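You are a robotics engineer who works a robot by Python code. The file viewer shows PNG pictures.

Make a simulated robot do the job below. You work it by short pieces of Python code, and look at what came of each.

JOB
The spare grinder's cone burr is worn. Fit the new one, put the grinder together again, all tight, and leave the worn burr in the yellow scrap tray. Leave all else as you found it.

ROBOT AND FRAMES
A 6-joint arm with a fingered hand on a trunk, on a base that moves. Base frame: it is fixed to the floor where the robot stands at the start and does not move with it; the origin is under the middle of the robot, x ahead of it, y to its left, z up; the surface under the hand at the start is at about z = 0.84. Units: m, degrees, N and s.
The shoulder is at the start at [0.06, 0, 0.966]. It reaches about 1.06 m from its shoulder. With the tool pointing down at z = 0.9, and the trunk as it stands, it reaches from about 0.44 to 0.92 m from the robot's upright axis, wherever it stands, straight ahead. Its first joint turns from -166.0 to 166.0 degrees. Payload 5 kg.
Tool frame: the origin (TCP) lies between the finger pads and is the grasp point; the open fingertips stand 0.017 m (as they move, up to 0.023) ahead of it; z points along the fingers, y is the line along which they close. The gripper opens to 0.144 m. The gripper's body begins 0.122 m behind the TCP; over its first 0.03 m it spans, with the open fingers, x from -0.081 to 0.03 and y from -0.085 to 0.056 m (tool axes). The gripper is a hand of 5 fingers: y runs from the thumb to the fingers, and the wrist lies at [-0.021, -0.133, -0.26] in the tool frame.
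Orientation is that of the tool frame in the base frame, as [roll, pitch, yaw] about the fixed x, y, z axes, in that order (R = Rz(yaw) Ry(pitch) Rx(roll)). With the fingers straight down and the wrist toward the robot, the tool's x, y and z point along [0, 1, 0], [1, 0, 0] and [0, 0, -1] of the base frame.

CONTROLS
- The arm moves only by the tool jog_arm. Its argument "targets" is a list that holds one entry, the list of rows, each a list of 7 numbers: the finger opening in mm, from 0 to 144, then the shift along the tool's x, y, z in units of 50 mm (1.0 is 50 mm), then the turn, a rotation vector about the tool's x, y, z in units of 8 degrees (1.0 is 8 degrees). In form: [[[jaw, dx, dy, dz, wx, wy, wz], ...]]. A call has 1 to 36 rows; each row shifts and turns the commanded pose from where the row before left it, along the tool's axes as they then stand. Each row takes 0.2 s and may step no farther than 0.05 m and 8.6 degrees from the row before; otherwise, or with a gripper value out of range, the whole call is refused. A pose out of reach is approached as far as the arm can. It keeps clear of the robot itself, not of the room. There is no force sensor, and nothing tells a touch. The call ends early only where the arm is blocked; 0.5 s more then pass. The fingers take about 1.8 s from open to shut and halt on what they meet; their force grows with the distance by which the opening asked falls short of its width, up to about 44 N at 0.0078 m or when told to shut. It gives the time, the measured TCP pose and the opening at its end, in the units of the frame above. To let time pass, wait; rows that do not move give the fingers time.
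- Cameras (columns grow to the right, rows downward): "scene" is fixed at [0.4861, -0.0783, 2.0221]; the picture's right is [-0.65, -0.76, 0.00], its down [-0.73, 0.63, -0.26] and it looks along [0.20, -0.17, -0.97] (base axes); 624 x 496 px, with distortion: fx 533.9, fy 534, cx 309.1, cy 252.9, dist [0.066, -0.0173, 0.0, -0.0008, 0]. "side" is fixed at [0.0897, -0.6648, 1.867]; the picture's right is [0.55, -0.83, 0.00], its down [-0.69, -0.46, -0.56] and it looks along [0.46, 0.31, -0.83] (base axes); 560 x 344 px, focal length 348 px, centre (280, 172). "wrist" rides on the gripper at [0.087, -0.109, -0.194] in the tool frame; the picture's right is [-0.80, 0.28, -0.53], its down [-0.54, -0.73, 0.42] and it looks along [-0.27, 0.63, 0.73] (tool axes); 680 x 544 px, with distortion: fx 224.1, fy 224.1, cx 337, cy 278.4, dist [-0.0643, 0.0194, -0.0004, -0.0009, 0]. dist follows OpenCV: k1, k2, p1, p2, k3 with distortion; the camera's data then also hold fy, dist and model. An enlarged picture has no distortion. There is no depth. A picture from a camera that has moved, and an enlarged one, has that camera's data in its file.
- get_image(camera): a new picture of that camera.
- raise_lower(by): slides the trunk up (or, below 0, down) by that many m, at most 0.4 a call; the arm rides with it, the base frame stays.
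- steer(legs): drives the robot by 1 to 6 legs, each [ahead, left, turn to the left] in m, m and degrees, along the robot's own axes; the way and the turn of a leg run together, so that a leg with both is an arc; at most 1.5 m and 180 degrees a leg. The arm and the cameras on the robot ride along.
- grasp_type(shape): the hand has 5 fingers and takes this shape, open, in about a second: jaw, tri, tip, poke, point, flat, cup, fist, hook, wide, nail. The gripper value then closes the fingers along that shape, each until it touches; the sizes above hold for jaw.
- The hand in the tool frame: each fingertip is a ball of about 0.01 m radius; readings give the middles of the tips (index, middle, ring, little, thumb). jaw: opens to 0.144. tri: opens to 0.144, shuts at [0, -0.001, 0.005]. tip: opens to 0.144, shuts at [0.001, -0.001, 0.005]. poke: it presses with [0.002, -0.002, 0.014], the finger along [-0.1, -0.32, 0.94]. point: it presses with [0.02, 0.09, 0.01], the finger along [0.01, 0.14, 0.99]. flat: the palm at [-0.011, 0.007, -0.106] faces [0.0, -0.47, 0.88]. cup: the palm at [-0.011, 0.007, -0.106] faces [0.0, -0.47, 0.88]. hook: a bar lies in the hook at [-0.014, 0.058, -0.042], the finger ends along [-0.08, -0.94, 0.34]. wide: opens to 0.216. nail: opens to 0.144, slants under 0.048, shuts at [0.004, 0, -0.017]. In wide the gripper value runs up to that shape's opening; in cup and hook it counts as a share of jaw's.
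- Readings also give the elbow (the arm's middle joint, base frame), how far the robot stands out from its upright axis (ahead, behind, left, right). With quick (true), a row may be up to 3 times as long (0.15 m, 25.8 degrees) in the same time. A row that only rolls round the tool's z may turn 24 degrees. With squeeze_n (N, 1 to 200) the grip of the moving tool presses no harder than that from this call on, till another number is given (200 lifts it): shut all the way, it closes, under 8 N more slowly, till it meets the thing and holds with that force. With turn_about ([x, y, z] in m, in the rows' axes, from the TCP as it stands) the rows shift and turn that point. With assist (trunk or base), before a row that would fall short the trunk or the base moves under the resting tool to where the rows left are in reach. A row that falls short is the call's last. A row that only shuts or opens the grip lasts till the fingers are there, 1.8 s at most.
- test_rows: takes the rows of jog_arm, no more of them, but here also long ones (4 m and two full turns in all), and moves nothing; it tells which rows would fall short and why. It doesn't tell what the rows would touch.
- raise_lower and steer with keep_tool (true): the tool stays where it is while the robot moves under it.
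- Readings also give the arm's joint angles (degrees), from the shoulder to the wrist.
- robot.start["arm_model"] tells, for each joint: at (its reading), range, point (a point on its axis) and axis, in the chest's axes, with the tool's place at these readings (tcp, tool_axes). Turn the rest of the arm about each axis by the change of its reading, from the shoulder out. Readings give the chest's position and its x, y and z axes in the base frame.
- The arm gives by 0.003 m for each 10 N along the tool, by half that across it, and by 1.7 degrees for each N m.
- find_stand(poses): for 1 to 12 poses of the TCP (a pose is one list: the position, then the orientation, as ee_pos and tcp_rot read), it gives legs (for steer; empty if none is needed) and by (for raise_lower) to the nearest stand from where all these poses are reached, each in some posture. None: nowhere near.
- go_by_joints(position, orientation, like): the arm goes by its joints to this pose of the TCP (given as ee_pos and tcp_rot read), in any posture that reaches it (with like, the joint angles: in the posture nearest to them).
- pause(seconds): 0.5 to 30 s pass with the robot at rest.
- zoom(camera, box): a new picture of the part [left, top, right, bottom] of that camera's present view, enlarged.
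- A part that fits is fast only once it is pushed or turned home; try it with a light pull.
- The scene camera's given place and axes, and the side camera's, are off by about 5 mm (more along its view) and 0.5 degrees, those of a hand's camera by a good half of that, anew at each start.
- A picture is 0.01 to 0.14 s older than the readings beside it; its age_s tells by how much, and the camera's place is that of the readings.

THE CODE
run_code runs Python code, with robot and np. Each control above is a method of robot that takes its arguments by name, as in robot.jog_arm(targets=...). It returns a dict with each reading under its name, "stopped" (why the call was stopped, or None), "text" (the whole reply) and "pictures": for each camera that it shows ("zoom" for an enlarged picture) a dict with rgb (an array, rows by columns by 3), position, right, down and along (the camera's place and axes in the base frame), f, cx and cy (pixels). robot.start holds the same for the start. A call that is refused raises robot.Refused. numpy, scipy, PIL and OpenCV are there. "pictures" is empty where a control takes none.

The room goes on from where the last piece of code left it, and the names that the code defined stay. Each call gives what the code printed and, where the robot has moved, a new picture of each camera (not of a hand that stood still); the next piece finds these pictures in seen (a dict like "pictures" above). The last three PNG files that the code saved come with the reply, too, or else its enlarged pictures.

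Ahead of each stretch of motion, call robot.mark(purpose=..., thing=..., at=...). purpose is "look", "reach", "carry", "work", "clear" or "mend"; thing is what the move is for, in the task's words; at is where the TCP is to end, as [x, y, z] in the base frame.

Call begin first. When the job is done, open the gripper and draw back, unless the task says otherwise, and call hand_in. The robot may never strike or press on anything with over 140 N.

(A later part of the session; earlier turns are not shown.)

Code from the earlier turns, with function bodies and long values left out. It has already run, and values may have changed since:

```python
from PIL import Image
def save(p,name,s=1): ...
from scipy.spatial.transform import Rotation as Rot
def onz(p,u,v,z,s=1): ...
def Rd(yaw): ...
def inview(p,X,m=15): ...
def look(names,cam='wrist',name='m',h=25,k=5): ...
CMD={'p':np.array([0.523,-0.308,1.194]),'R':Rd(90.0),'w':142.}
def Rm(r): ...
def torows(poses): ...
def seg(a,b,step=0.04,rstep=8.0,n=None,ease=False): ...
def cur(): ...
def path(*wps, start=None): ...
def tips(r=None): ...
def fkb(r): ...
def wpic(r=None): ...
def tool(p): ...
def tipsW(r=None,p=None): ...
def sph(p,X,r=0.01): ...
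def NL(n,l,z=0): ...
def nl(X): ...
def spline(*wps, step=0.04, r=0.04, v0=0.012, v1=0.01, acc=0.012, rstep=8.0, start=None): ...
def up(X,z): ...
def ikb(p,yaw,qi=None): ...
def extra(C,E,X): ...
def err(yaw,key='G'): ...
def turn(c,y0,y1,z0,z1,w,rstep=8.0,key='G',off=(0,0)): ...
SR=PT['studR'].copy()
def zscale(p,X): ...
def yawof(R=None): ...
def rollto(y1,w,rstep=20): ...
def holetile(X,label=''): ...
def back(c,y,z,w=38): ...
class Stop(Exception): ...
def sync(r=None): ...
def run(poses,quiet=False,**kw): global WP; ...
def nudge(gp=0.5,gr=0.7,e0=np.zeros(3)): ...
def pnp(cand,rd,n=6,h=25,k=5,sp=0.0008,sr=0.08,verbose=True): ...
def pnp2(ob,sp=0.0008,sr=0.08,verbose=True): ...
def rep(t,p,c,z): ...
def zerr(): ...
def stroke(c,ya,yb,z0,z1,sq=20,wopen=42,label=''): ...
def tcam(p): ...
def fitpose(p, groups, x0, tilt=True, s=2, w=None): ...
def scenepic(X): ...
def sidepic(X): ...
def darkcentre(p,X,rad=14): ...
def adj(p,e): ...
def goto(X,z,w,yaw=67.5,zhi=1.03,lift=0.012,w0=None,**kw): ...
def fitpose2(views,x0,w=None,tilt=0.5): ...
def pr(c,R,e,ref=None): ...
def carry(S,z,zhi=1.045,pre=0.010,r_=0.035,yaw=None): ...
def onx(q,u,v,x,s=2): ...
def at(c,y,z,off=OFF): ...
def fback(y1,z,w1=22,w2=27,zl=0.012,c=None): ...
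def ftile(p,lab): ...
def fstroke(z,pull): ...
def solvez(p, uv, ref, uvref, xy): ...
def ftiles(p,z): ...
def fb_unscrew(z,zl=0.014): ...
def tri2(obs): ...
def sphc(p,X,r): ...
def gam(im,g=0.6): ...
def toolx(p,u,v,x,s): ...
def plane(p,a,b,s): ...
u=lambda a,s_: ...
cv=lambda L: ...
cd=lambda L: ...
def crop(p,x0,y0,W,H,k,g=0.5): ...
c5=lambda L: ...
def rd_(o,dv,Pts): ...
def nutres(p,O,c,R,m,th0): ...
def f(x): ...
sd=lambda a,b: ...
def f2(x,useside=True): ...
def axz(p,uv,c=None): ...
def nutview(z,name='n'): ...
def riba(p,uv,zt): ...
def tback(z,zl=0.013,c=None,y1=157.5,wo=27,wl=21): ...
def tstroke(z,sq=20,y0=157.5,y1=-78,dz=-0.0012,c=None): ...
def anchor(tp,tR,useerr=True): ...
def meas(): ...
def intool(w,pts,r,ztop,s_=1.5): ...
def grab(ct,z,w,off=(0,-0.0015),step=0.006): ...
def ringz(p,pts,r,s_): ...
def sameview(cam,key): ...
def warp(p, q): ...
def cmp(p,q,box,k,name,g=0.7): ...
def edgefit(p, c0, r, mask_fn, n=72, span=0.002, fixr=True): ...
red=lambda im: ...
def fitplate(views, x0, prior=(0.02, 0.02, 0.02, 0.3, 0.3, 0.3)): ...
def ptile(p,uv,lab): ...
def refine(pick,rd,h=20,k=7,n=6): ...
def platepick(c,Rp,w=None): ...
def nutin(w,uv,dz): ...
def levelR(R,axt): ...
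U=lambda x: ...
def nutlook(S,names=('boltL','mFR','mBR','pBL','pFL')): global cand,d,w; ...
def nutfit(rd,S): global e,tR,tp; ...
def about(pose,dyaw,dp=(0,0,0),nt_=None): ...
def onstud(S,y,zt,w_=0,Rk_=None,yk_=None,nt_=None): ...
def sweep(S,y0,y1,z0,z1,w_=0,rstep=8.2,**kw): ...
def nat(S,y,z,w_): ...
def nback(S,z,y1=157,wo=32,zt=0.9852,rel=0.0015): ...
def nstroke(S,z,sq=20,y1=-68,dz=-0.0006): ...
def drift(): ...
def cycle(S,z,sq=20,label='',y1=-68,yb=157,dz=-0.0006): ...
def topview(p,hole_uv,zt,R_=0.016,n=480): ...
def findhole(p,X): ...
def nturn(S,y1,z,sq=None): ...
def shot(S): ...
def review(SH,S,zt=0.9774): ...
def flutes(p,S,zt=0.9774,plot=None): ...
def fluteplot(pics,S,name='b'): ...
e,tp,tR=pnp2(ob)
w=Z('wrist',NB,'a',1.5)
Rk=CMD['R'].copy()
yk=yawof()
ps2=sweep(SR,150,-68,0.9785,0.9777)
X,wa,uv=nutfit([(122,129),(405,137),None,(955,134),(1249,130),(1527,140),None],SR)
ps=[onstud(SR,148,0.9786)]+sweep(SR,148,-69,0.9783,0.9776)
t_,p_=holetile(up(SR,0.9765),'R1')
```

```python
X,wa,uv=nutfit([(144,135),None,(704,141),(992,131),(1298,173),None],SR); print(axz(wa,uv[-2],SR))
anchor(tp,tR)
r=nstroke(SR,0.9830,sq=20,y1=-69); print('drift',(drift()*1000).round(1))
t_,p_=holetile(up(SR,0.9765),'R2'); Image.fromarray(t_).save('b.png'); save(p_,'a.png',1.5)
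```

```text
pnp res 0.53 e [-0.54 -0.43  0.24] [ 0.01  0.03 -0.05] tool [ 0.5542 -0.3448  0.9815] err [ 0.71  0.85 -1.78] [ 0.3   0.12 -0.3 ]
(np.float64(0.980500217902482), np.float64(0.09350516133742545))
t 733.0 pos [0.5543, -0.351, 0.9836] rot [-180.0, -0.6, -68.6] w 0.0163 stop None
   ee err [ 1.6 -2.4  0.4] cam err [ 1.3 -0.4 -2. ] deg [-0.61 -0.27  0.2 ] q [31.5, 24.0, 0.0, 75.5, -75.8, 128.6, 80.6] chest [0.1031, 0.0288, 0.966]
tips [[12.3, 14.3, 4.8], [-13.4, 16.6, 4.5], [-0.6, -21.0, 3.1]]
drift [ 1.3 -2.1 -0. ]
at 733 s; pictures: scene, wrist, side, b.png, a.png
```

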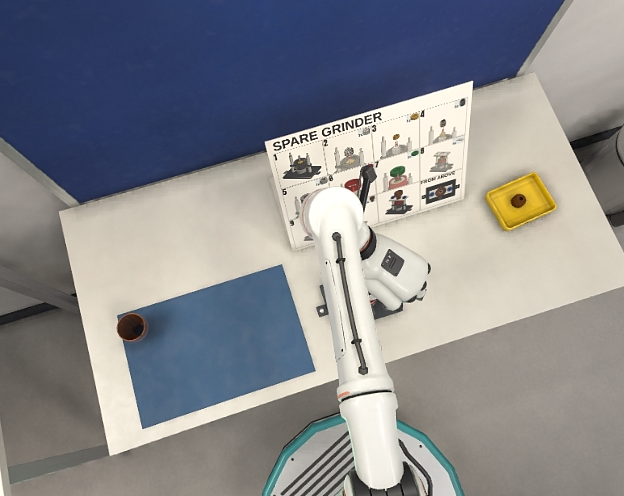

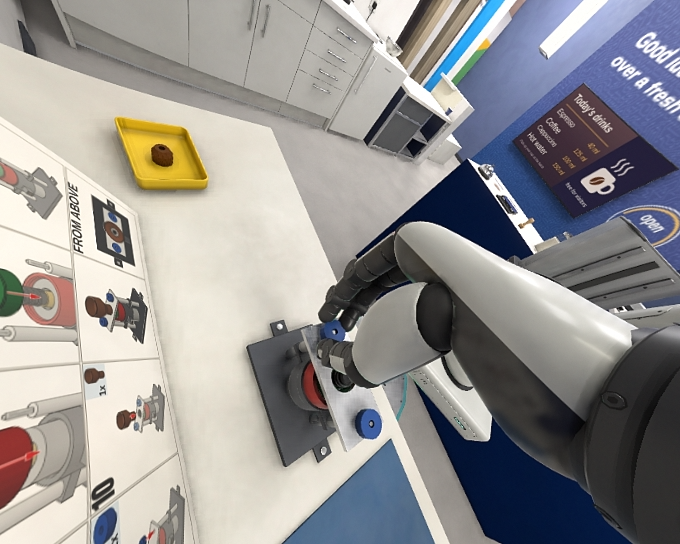

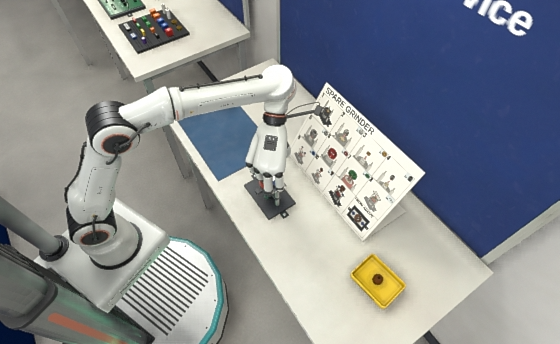

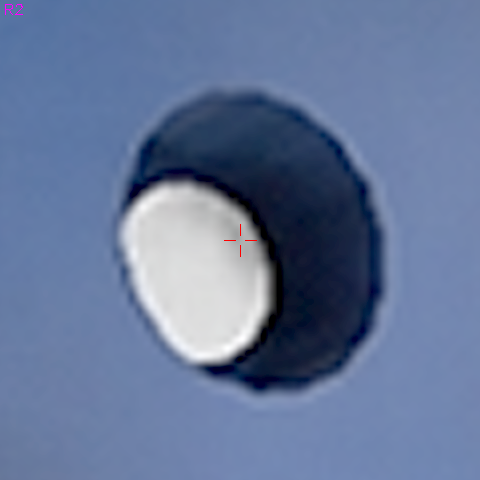

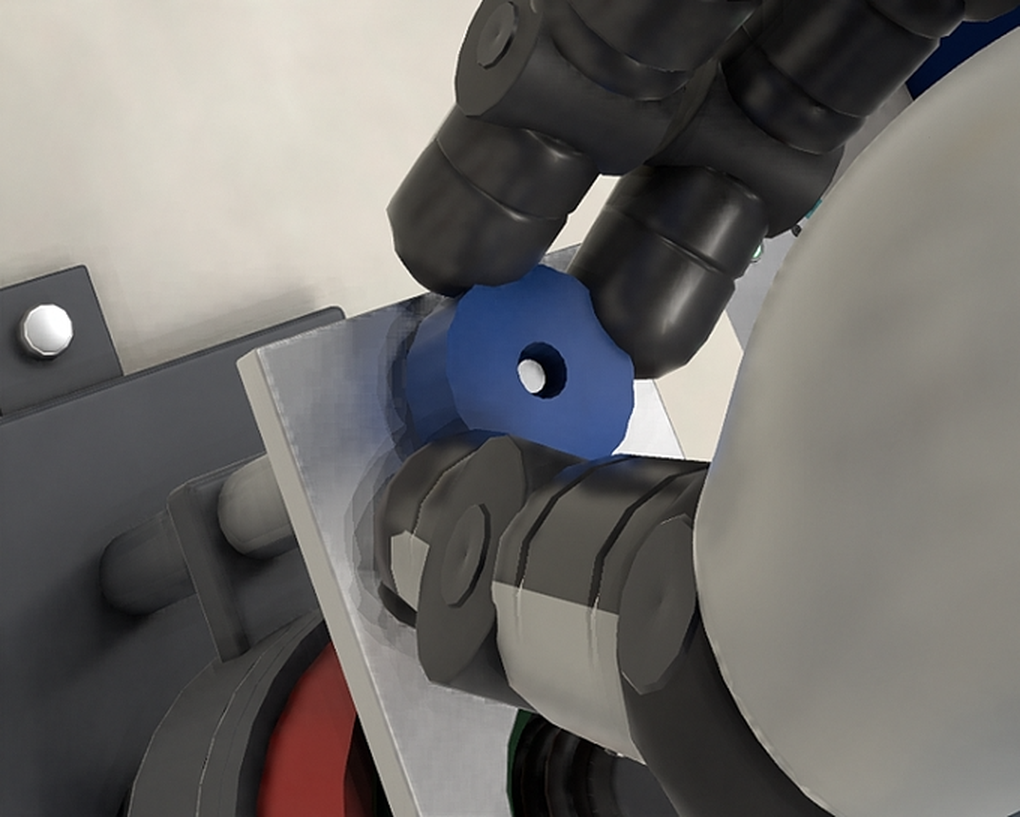

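```python
CMD['p']=CMD['p']+0.5*drift()*[1,1,0]
cycle(SR,0.9826,20,'R3',y1=-70,yb=157,dz=-0.0004)
```

```text
t 740.5 pos [0.5512, -0.3471, 0.9831] rot [-179.7, 0.1, 157.0] w 0.0329 stop None
   ee err [-2.3 -1.5  0.2] cam err [-1.1 -0.1  1.1] deg [-0.25 -0.   -0.01] q [54.9, 29.1, 0.0, 67.9, -14.6, 128.3, -166.3] chest [0.1037, 0.0285, 0.9658]
tips [[12.4, 25.0, 5.4], [-12.1, 26.5, 5.7], [-0.1, -27.0, 3.6]]
drift [-1.7  0.   1. ]
t 747.1 pos [0.5533, -0.3506, 0.9813] rot [180.0, -0.9, -69.6] w 0.0153 stop None
   ee err [ 0.7 -2.  -1.7] cam err [ 0.9 -0.5 -1. ] deg [-0.73 -0.28  0.26] q [31.6, 24.2, 0.0, 75.2, -76.1, 129.3, 81.0] chest [0.1048, 0.0282, 0.9666]
tips [[11.7, 12.0, 4.6], [-12.8, 16.0, 5.0], [-1.6, -21.9, 4.9]]
drift [ 0.6 -2.  -0.5]
at 747 s; pictures: scene, wrist, side, b.png, a.png, c.png
```

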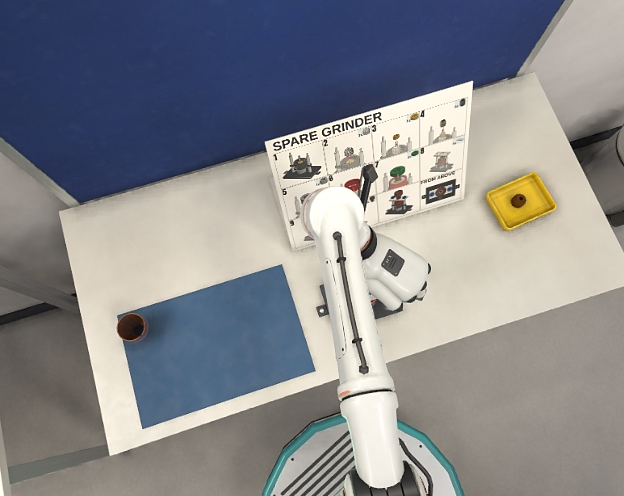

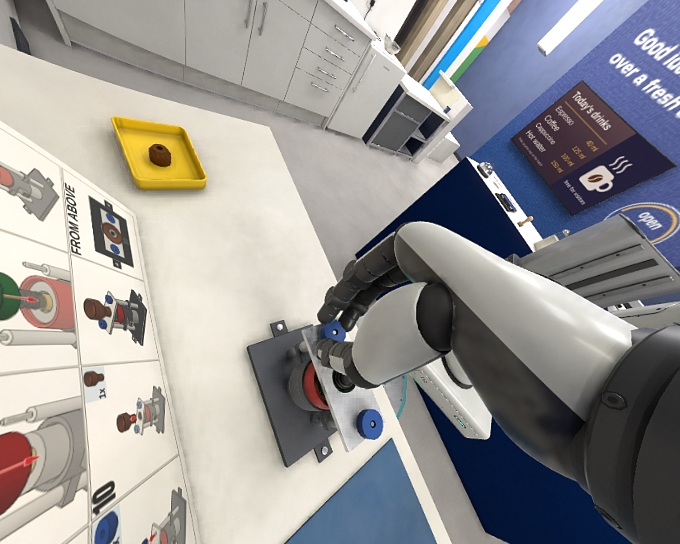

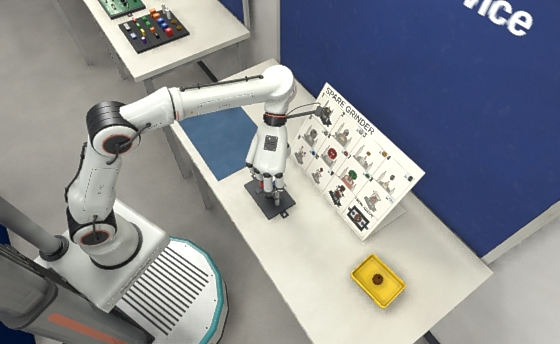

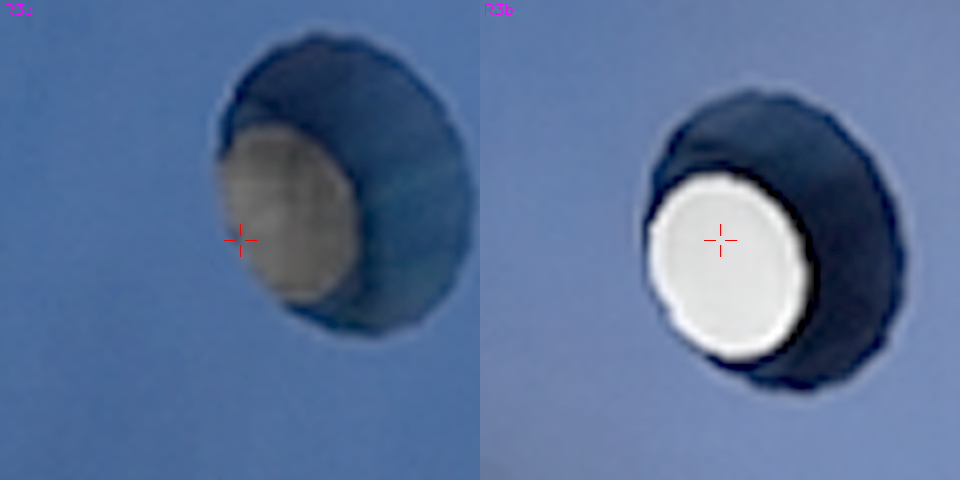

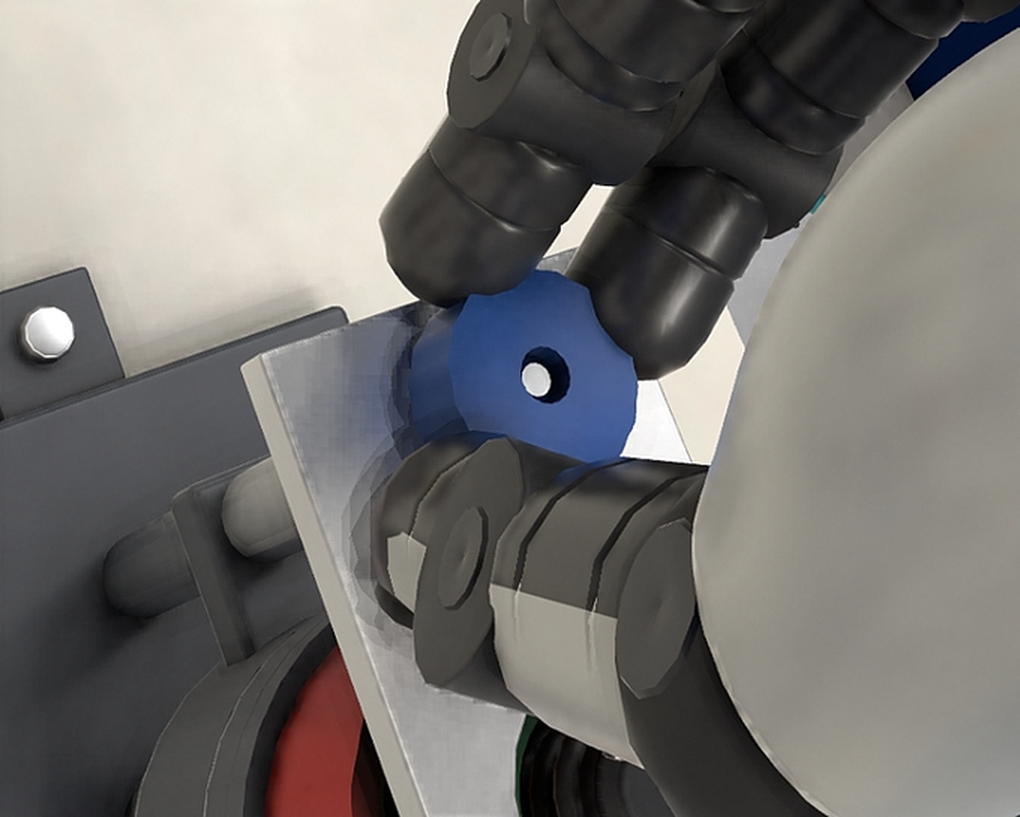

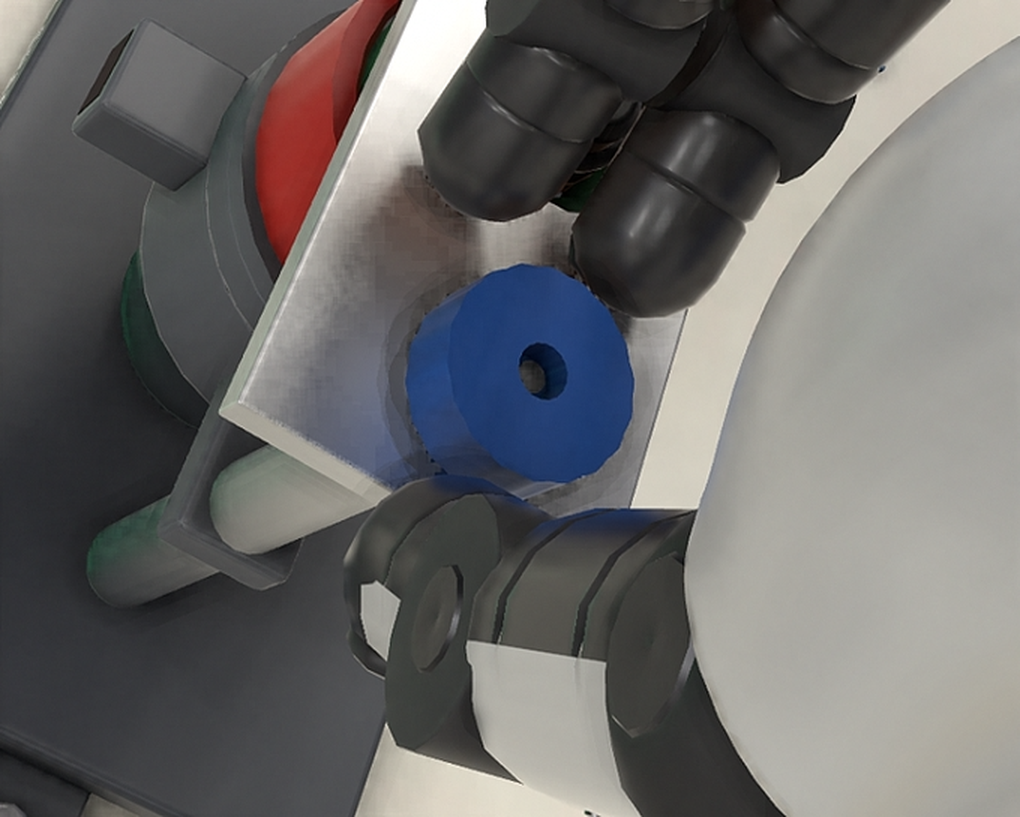

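```python
NOFF=np.array([0.0009,-0.0006])
cycle(SR,0.9824,22,'R4',y1=-70,yb=157,dz=-0.0002)
```

```text
t 754.3 pos [0.5521, -0.3474, 0.9816] rot [-179.9, 0.6, 157.2] w 0.0329 stop None
   ee err [-2.4 -1.1 -1.1] cam err [-0.4 -0.8 -2. ] deg [-0.21 -0.58  0.18] q [55.1, 29.1, 0.0, 68.0, -14.0, 127.9, -166.6] chest [0.1031, 0.0291, 0.965]
tips [[12.5, 26.6, 5.8], [-12.5, 26.4, 5.2], [0.0, -27.6, 3.4]]
drift [-1.4 -0.2 -1.2]
t 760.9 pos [0.5538, -0.3498, 0.9829] rot [-179.9, -0.9, -69.8] w 0.0146 stop None
   ee err [ 1.4 -2.4 -0.1] cam err [ 0.9 -1.2 -1.8] deg [-0.84 -0.25  0.06] q [31.5, 24.1, 0.0, 75.4, -76.0, 129.4, 81.2] chest [0.1044, 0.0294, 0.9659]
tips [[13.1, 14.0, 4.5], [-12.3, 15.7, 4.9], [-0.1, -21.3, 5.1]]
drift [ 1.  -2.5 -0.1]
at 761 s; pictures: scene, wrist, side, b.png, a.png, c.png
```

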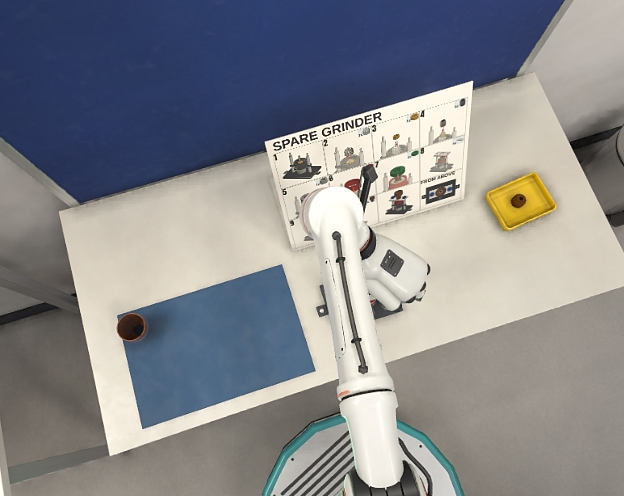

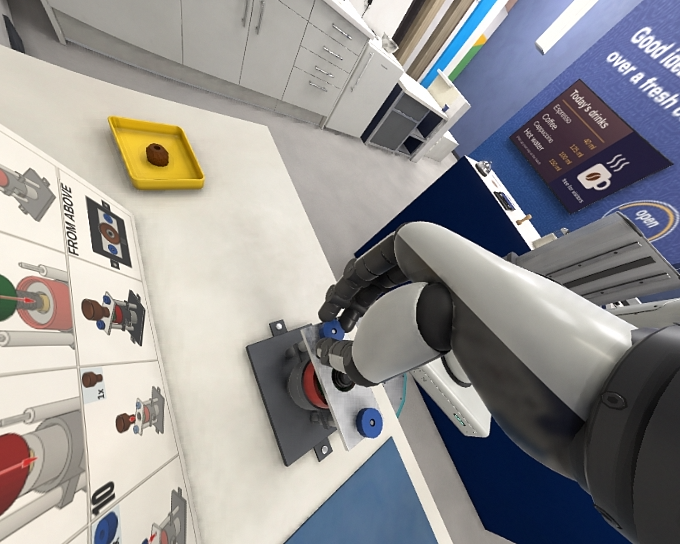

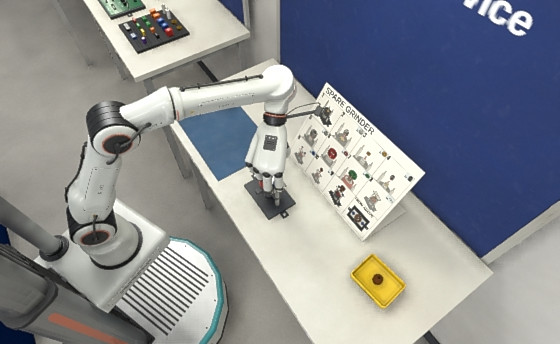

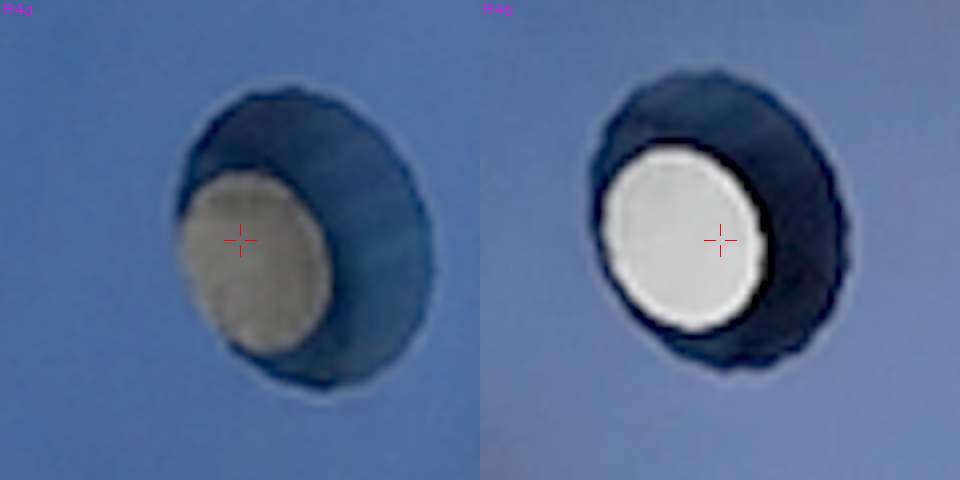

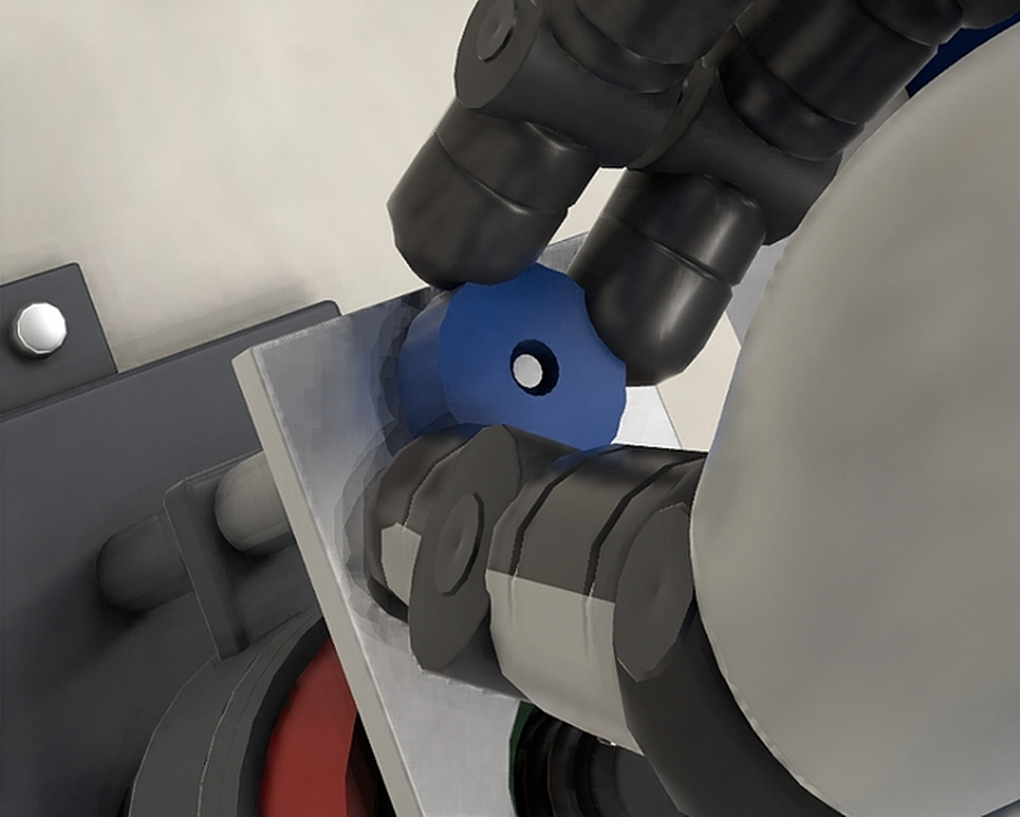

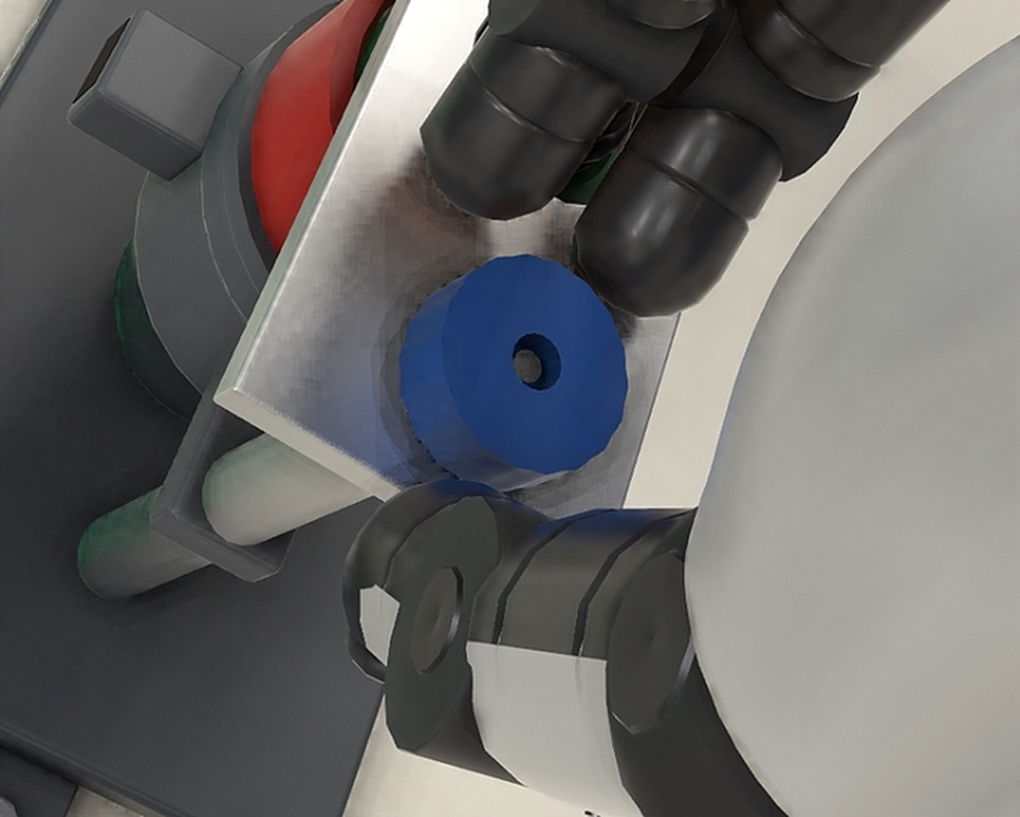

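```python
cycle(SR,0.9825,28,'R5',y1=-70,yb=157,dz=-0.0002)
```

```text
t 768.2 pos [0.5519, -0.3483, 0.9818] rot [-179.7, 0.3, 157.2] w 0.0325 stop None
   ee err [-2.6 -2.  -1. ] cam err [-1.  -0.6 -1.4] deg [-0.31 -0.14  0.18] q [54.9, 29.2, 0.0, 67.9, -14.4, 128.0, -166.4] chest [0.1019, 0.0293, 0.9658]
tips [[12.4, 26.6, 6.4], [-12.9, 26.2, 5.6], [0.1, -27.4, 3.4]]
drift [-1.8 -0.5 -0.9]
t 775.2 pos [0.5526, -0.3479, 0.9821] rot [-179.7, -0.7, -69.9] w 0.0153 stop None
   ee err [ 0.2 -0.5 -1. ] cam err [ 1.1  1.3 -2. ] deg [-0.52 -0.51  0.18] q [31.6, 24.0, 0.0, 75.6, -75.6, 129.1, 81.2] chest [0.1046, 0.0287, 0.965]
tips [[12.7, 14.2, 4.8], [-13.1, 14.9, 4.2], [-1.1, -20.9, 3.8]]
drift [ 0.5 -0.4 -0.7]
at 775 s; pictures: scene, wrist, side, b.png, a.png, c.png
```

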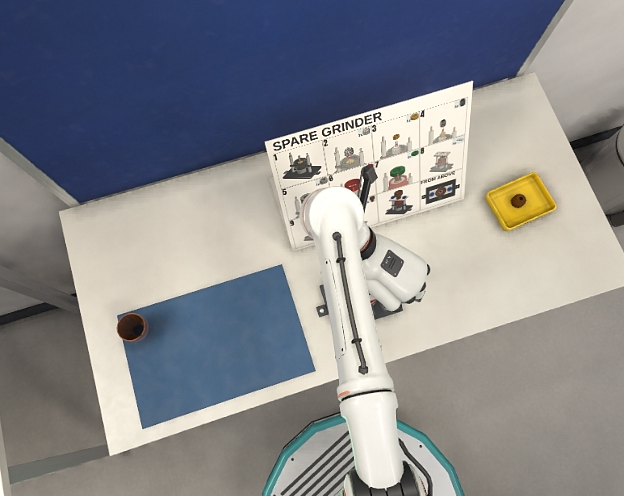

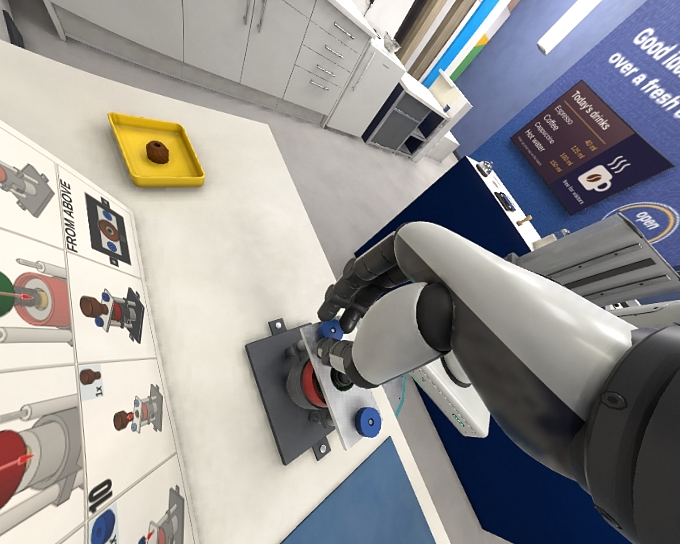

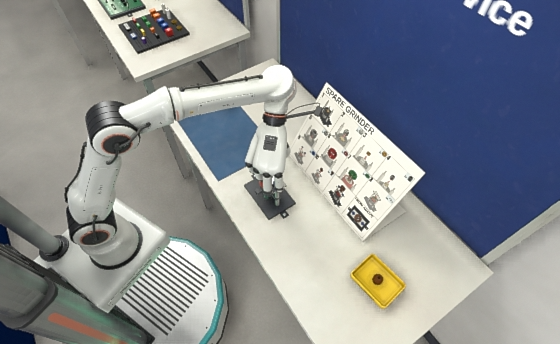

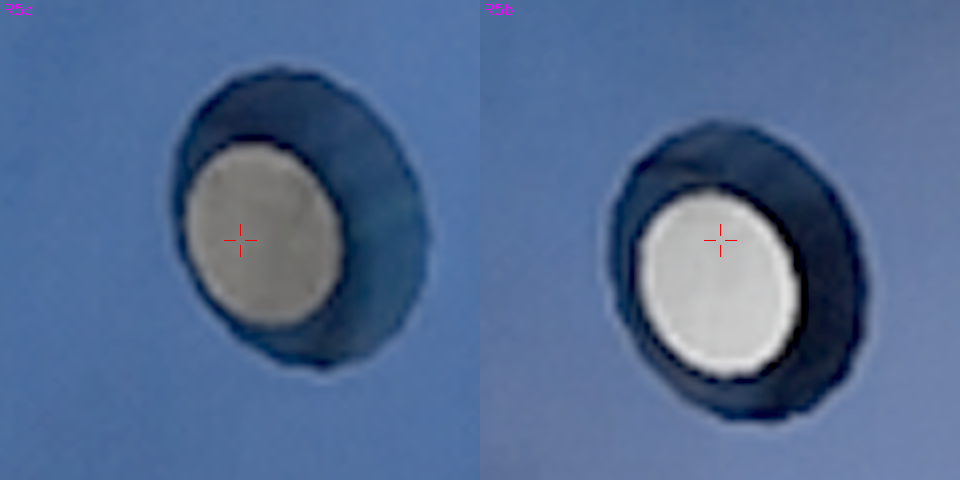

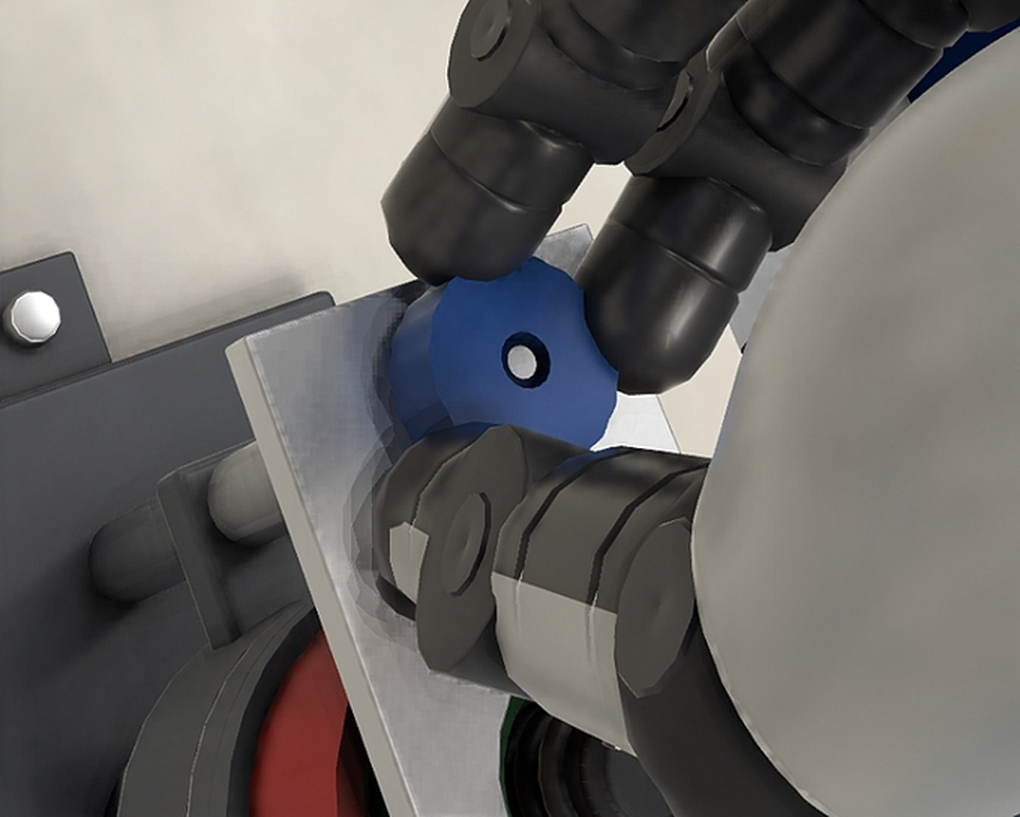

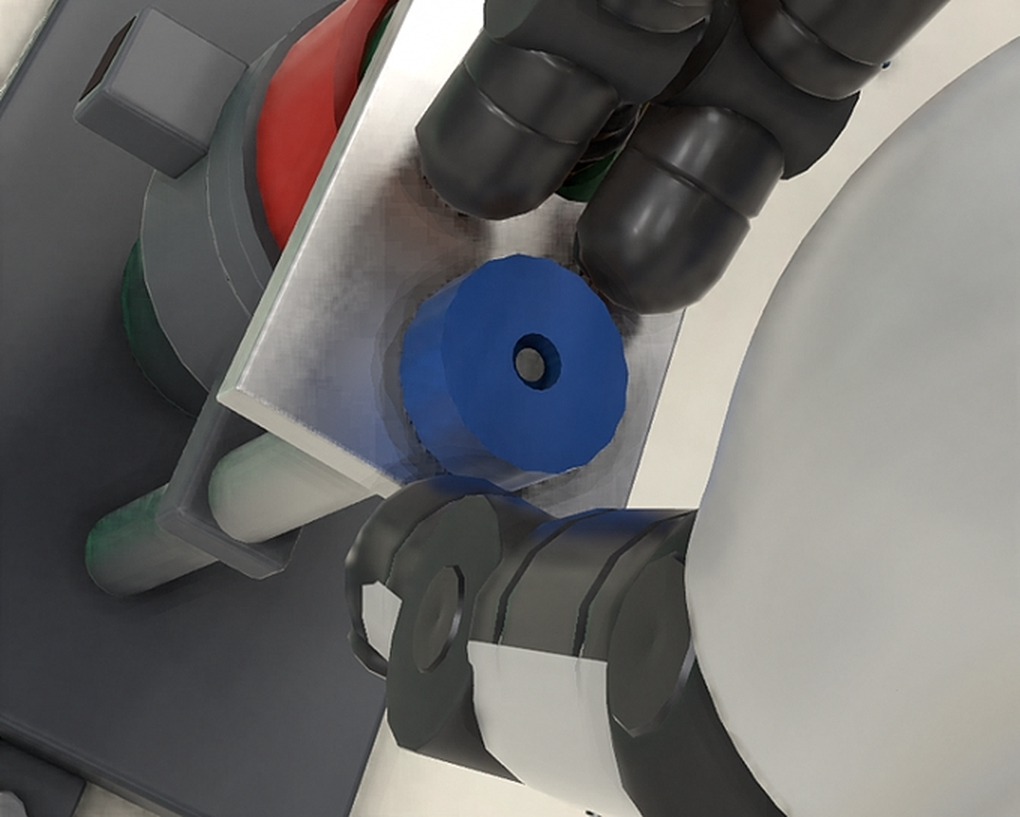

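```python
r=nback(SR,0.9835,y1=22,zt=0.9860); print('drift',(drift()*1000).round(1))
nutlook(SR,('boltL','studL','mFR','mBR','feed','studR')); save(w,'a.png',1.5)
```

```text
t 779.1 pos [0.5504, -0.3479, 0.9841] rot [179.6, 0.3, 22.5] w 0.0317 stop None
   ee err [-2.6  0.3  0.3] cam err [-2.7 -1.5 -0.3] deg [-0.65  0.29  0.4 ] q [39.4, -5.2, 0.0, 111.5, -38.7, 49.8, 29.2] chest [0.102, 0.0295, 0.9661]
tips [[12.1, 26.4, 5.9], [-12.2, 26.4, 5.1], [0.0, -27.3, 4.7]]
drift [-2.5 -0.7  0.3]
at 779 s; pictures: scene, wrist, side, m.png, a.png
```

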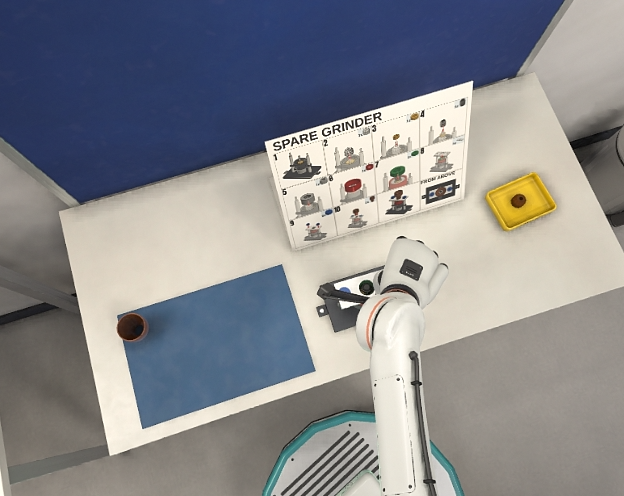

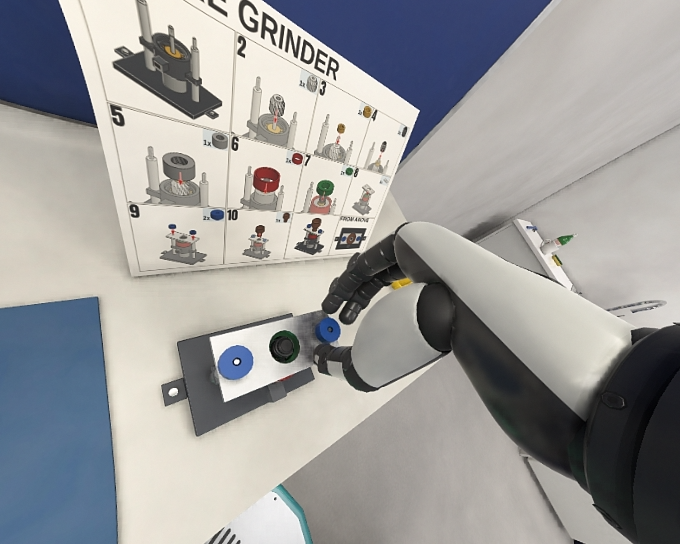

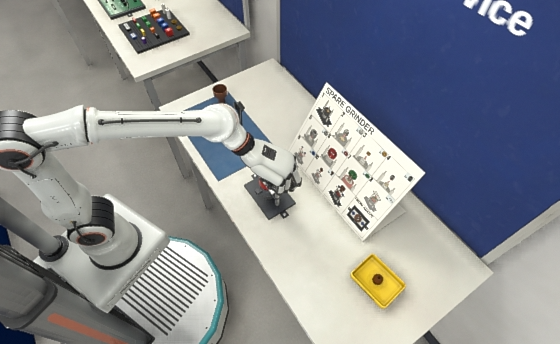

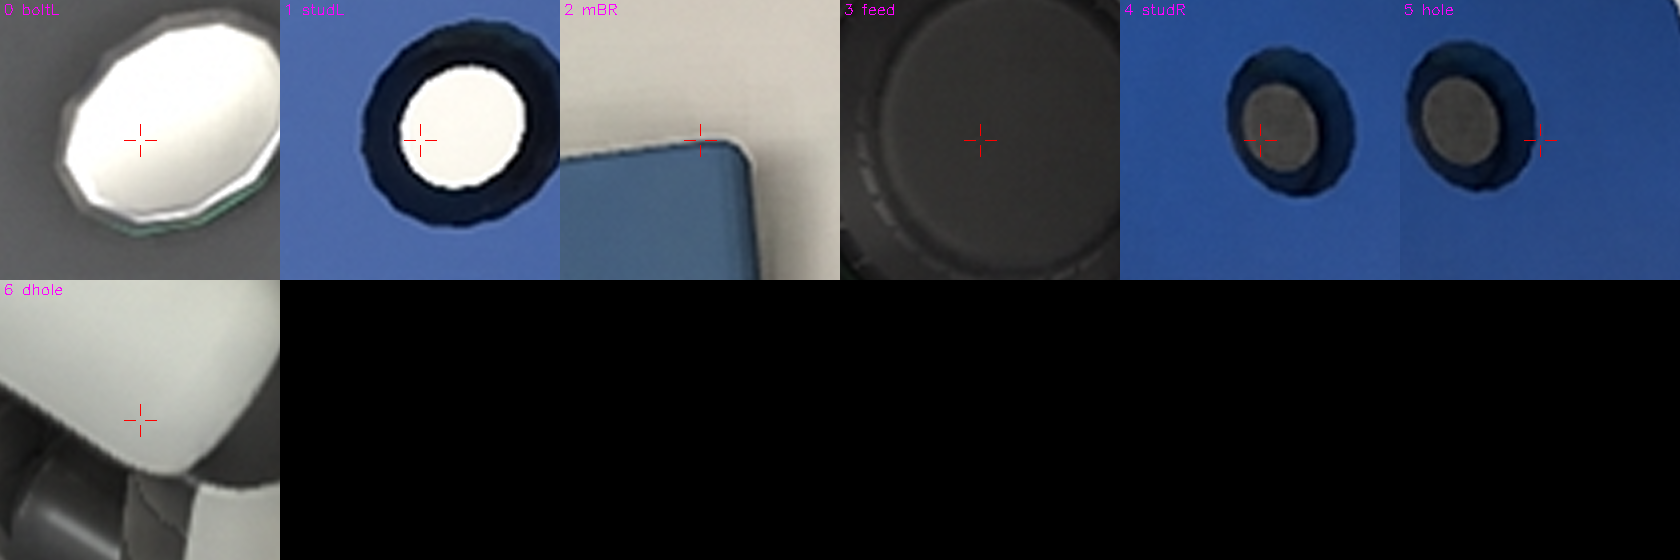

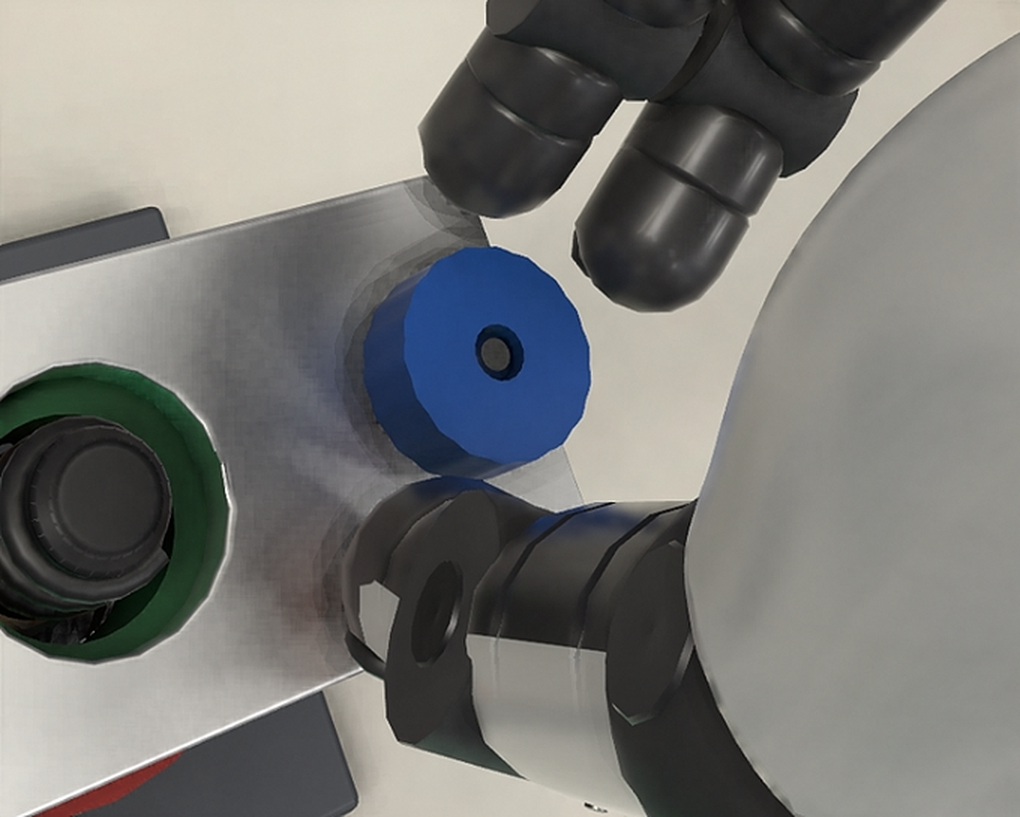

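```python
X,wa,uv=nutfit([(176,122),(463,127),(748,139),(1013,123),(1280,127),(1470,116),None],SR)
ntn=tR.T@(up(SR,0.9774)-tp); print('nut in tool',ntn*1000)
p0,R0,_=cur(); dlt=tR@(ntn-np.array([-0.0004,-0.0012,0.0047])); print(dlt*1000)
Rfix=Rot.from_rotvec(-0.7*Rot.from_matrix(tR@Rd(yawof(tR)).T).as_rotvec()).as_matrix()@R0
r=run([(p0+dlt*[1,1,0.3],Rfix,32),(p0+dlt,Rfix,32)],quiet=True)
nutlook(SR,('boltL','studL','mBR','feed','studR')); save(w,'a.png',1.5)
```

```text
pnp res 1.66 e [0.39 1.34 0.31] [ 0.02 -0.03 -0.04] tool [ 0.5506 -0.3483  0.9838] err [-2.35 -0.09 -0.06] [-0.63  0.26  0.37]
nut in tool [3.0579 0.0722 6.351 ]
[ 3.6743  0.1212 -1.6691]
t 780.6 pos [0.5545, -0.35, 0.9808] rot [179.8, -0.1, 22.3] w 0.0317 stop None
   ee err [-2.2 -1.9 -1.4] cam err [-1.5 -1.7  0.1] deg [-0.62 -0.05  0.29] q [39.6, -4.6, 0.0, 111.2, -37.9, 49.4, 29.2] chest [0.102, 0.0295, 0.9661]
at 781 s; pictures: scene, wrist, side, m.png, a.png
```

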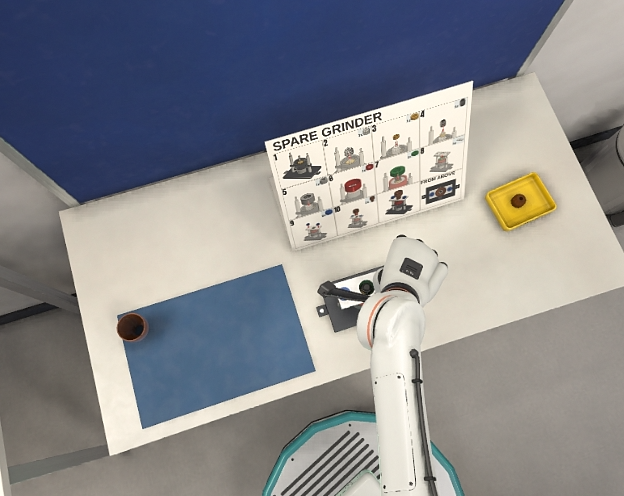

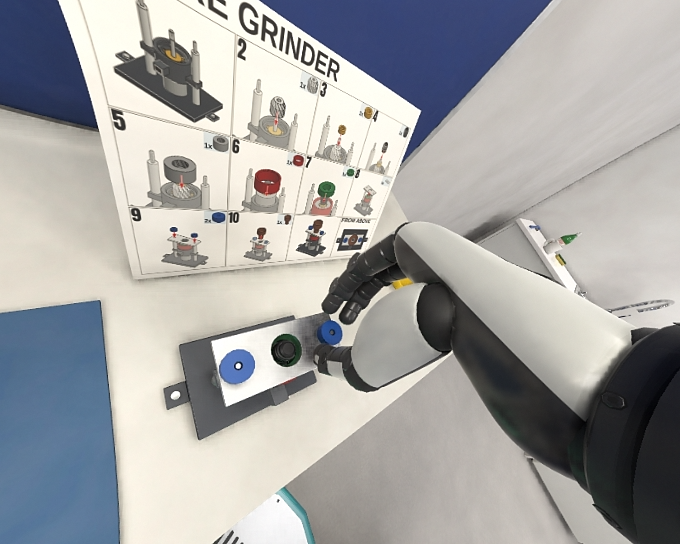

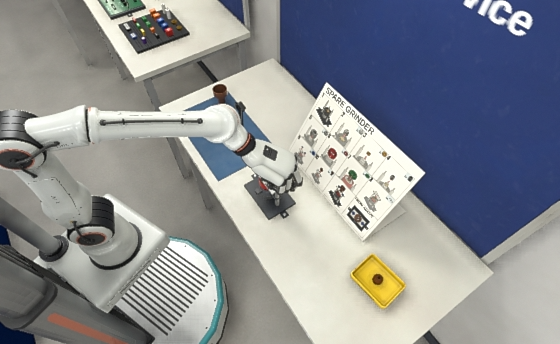

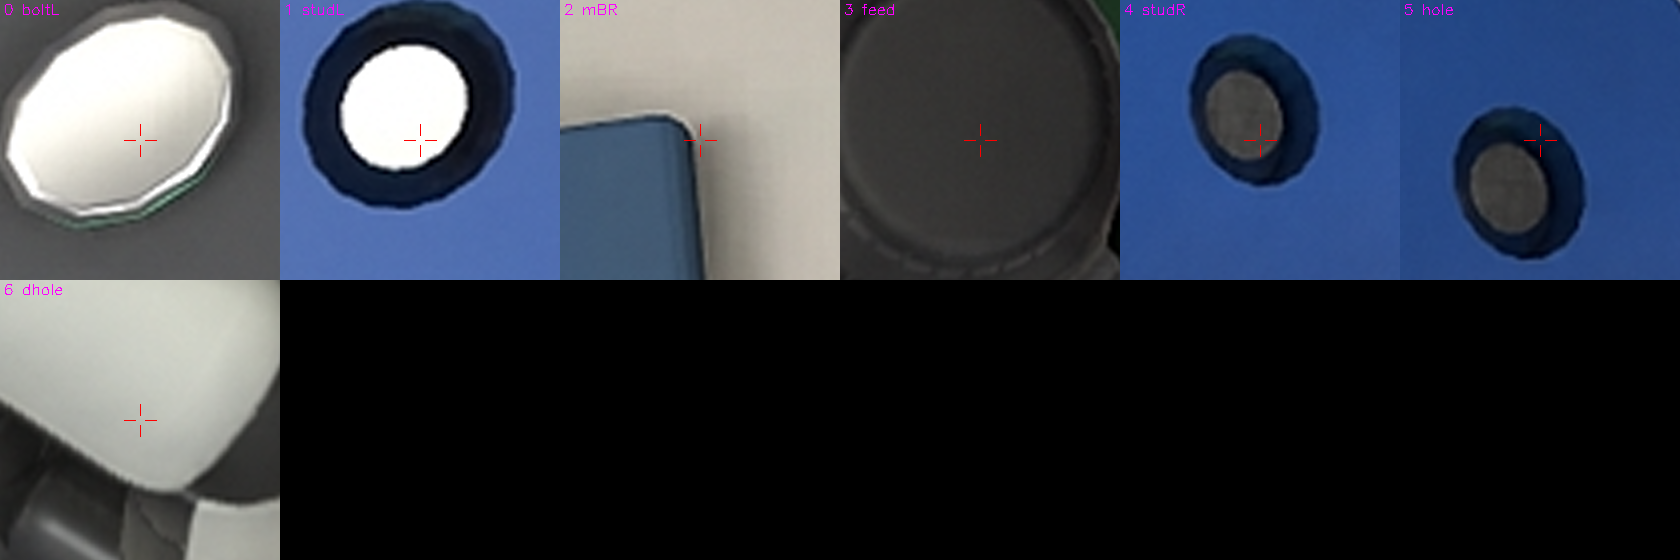

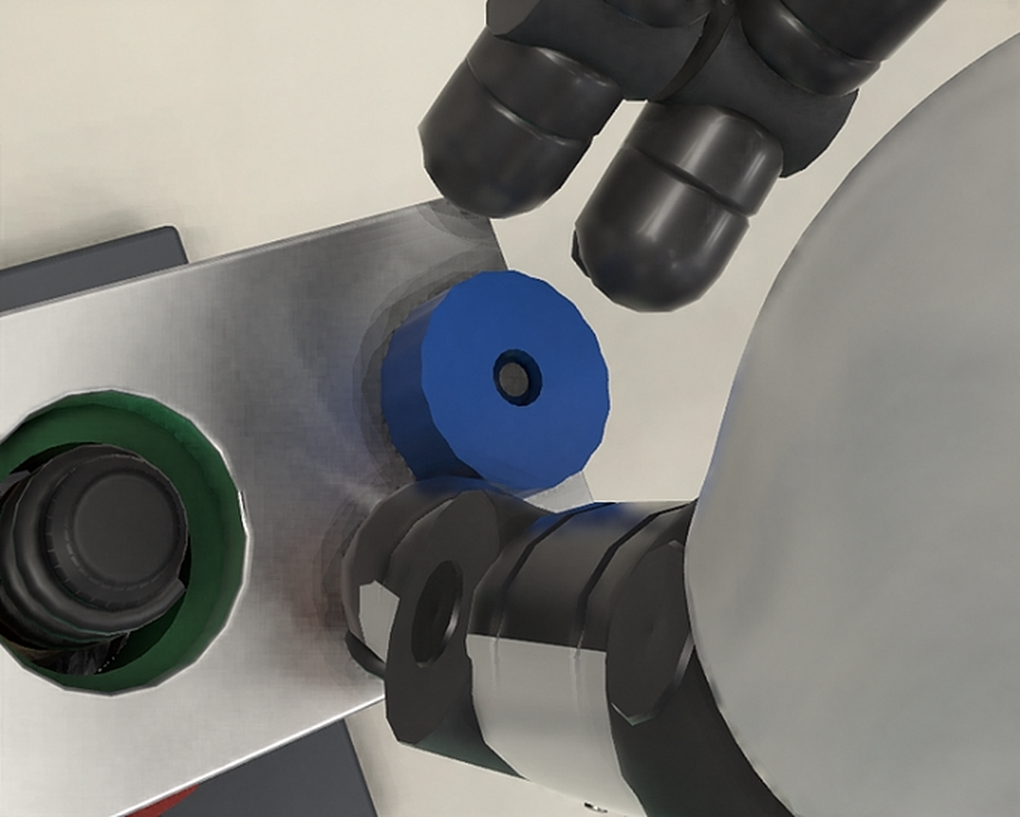

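```python
X,wa,uv=nutfit([(120,114),(404,107),(690,113),(966,108),(1244,115),(1519,183),None],SR)
ntn=tR.T@(up(SR,0.9774)-tp); print('nut in tool',ntn*1000)
p0,R0,_=cur(); dz=max(0,0.9823-tp[2]); dlt=tR@np.array([ntn[0]+0.0004,ntn[1]+0.0012,0])*0.7+[0,0,dz]; print(dlt*1000)
SH=[]; shot(SR)
ps=([(p0+dlt,R0,32)] if np.linalg.norm(dlt)>0.0005 else [])+[(p0+dlt,R0,0)]
r=run(ps,squeeze_n=36); shot(SR); save(SH[-1][1],'a.png',1.5)
```

```text
pnp res 2.06 e [-1.16  0.34 -0.06] [-0.02  0.05  0.03] tool [ 0.5539 -0.3495  0.9823] err [-2.77 -1.45  0.12] [-0.64 -0.01  0.32]
nut in tool [ 0.4508 -2.2753  4.8748]
[0.265  0.9225 0.0135]
t 782.4 pos [0.5552, -0.349, 0.9816] rot [179.8, -0.1, 22.3] w 0.0132 stop None
   ee err [-1.7 -1.8 -0.6] cam err [-2.7 -2.2 -0.4] deg [-0.79  0.09  0.3 ] q [39.4, -4.7, 0.0, 111.3, -38.1, 49.4, 29.5] chest [0.102, 0.0295, 0.966]
tips [[12.3, 13.1, 5.5], [-13.3, 15.7, 4.4], [-0.1, -22.4, 3.4]]
at 782 s; pictures: scene, wrist, side, a.png
```

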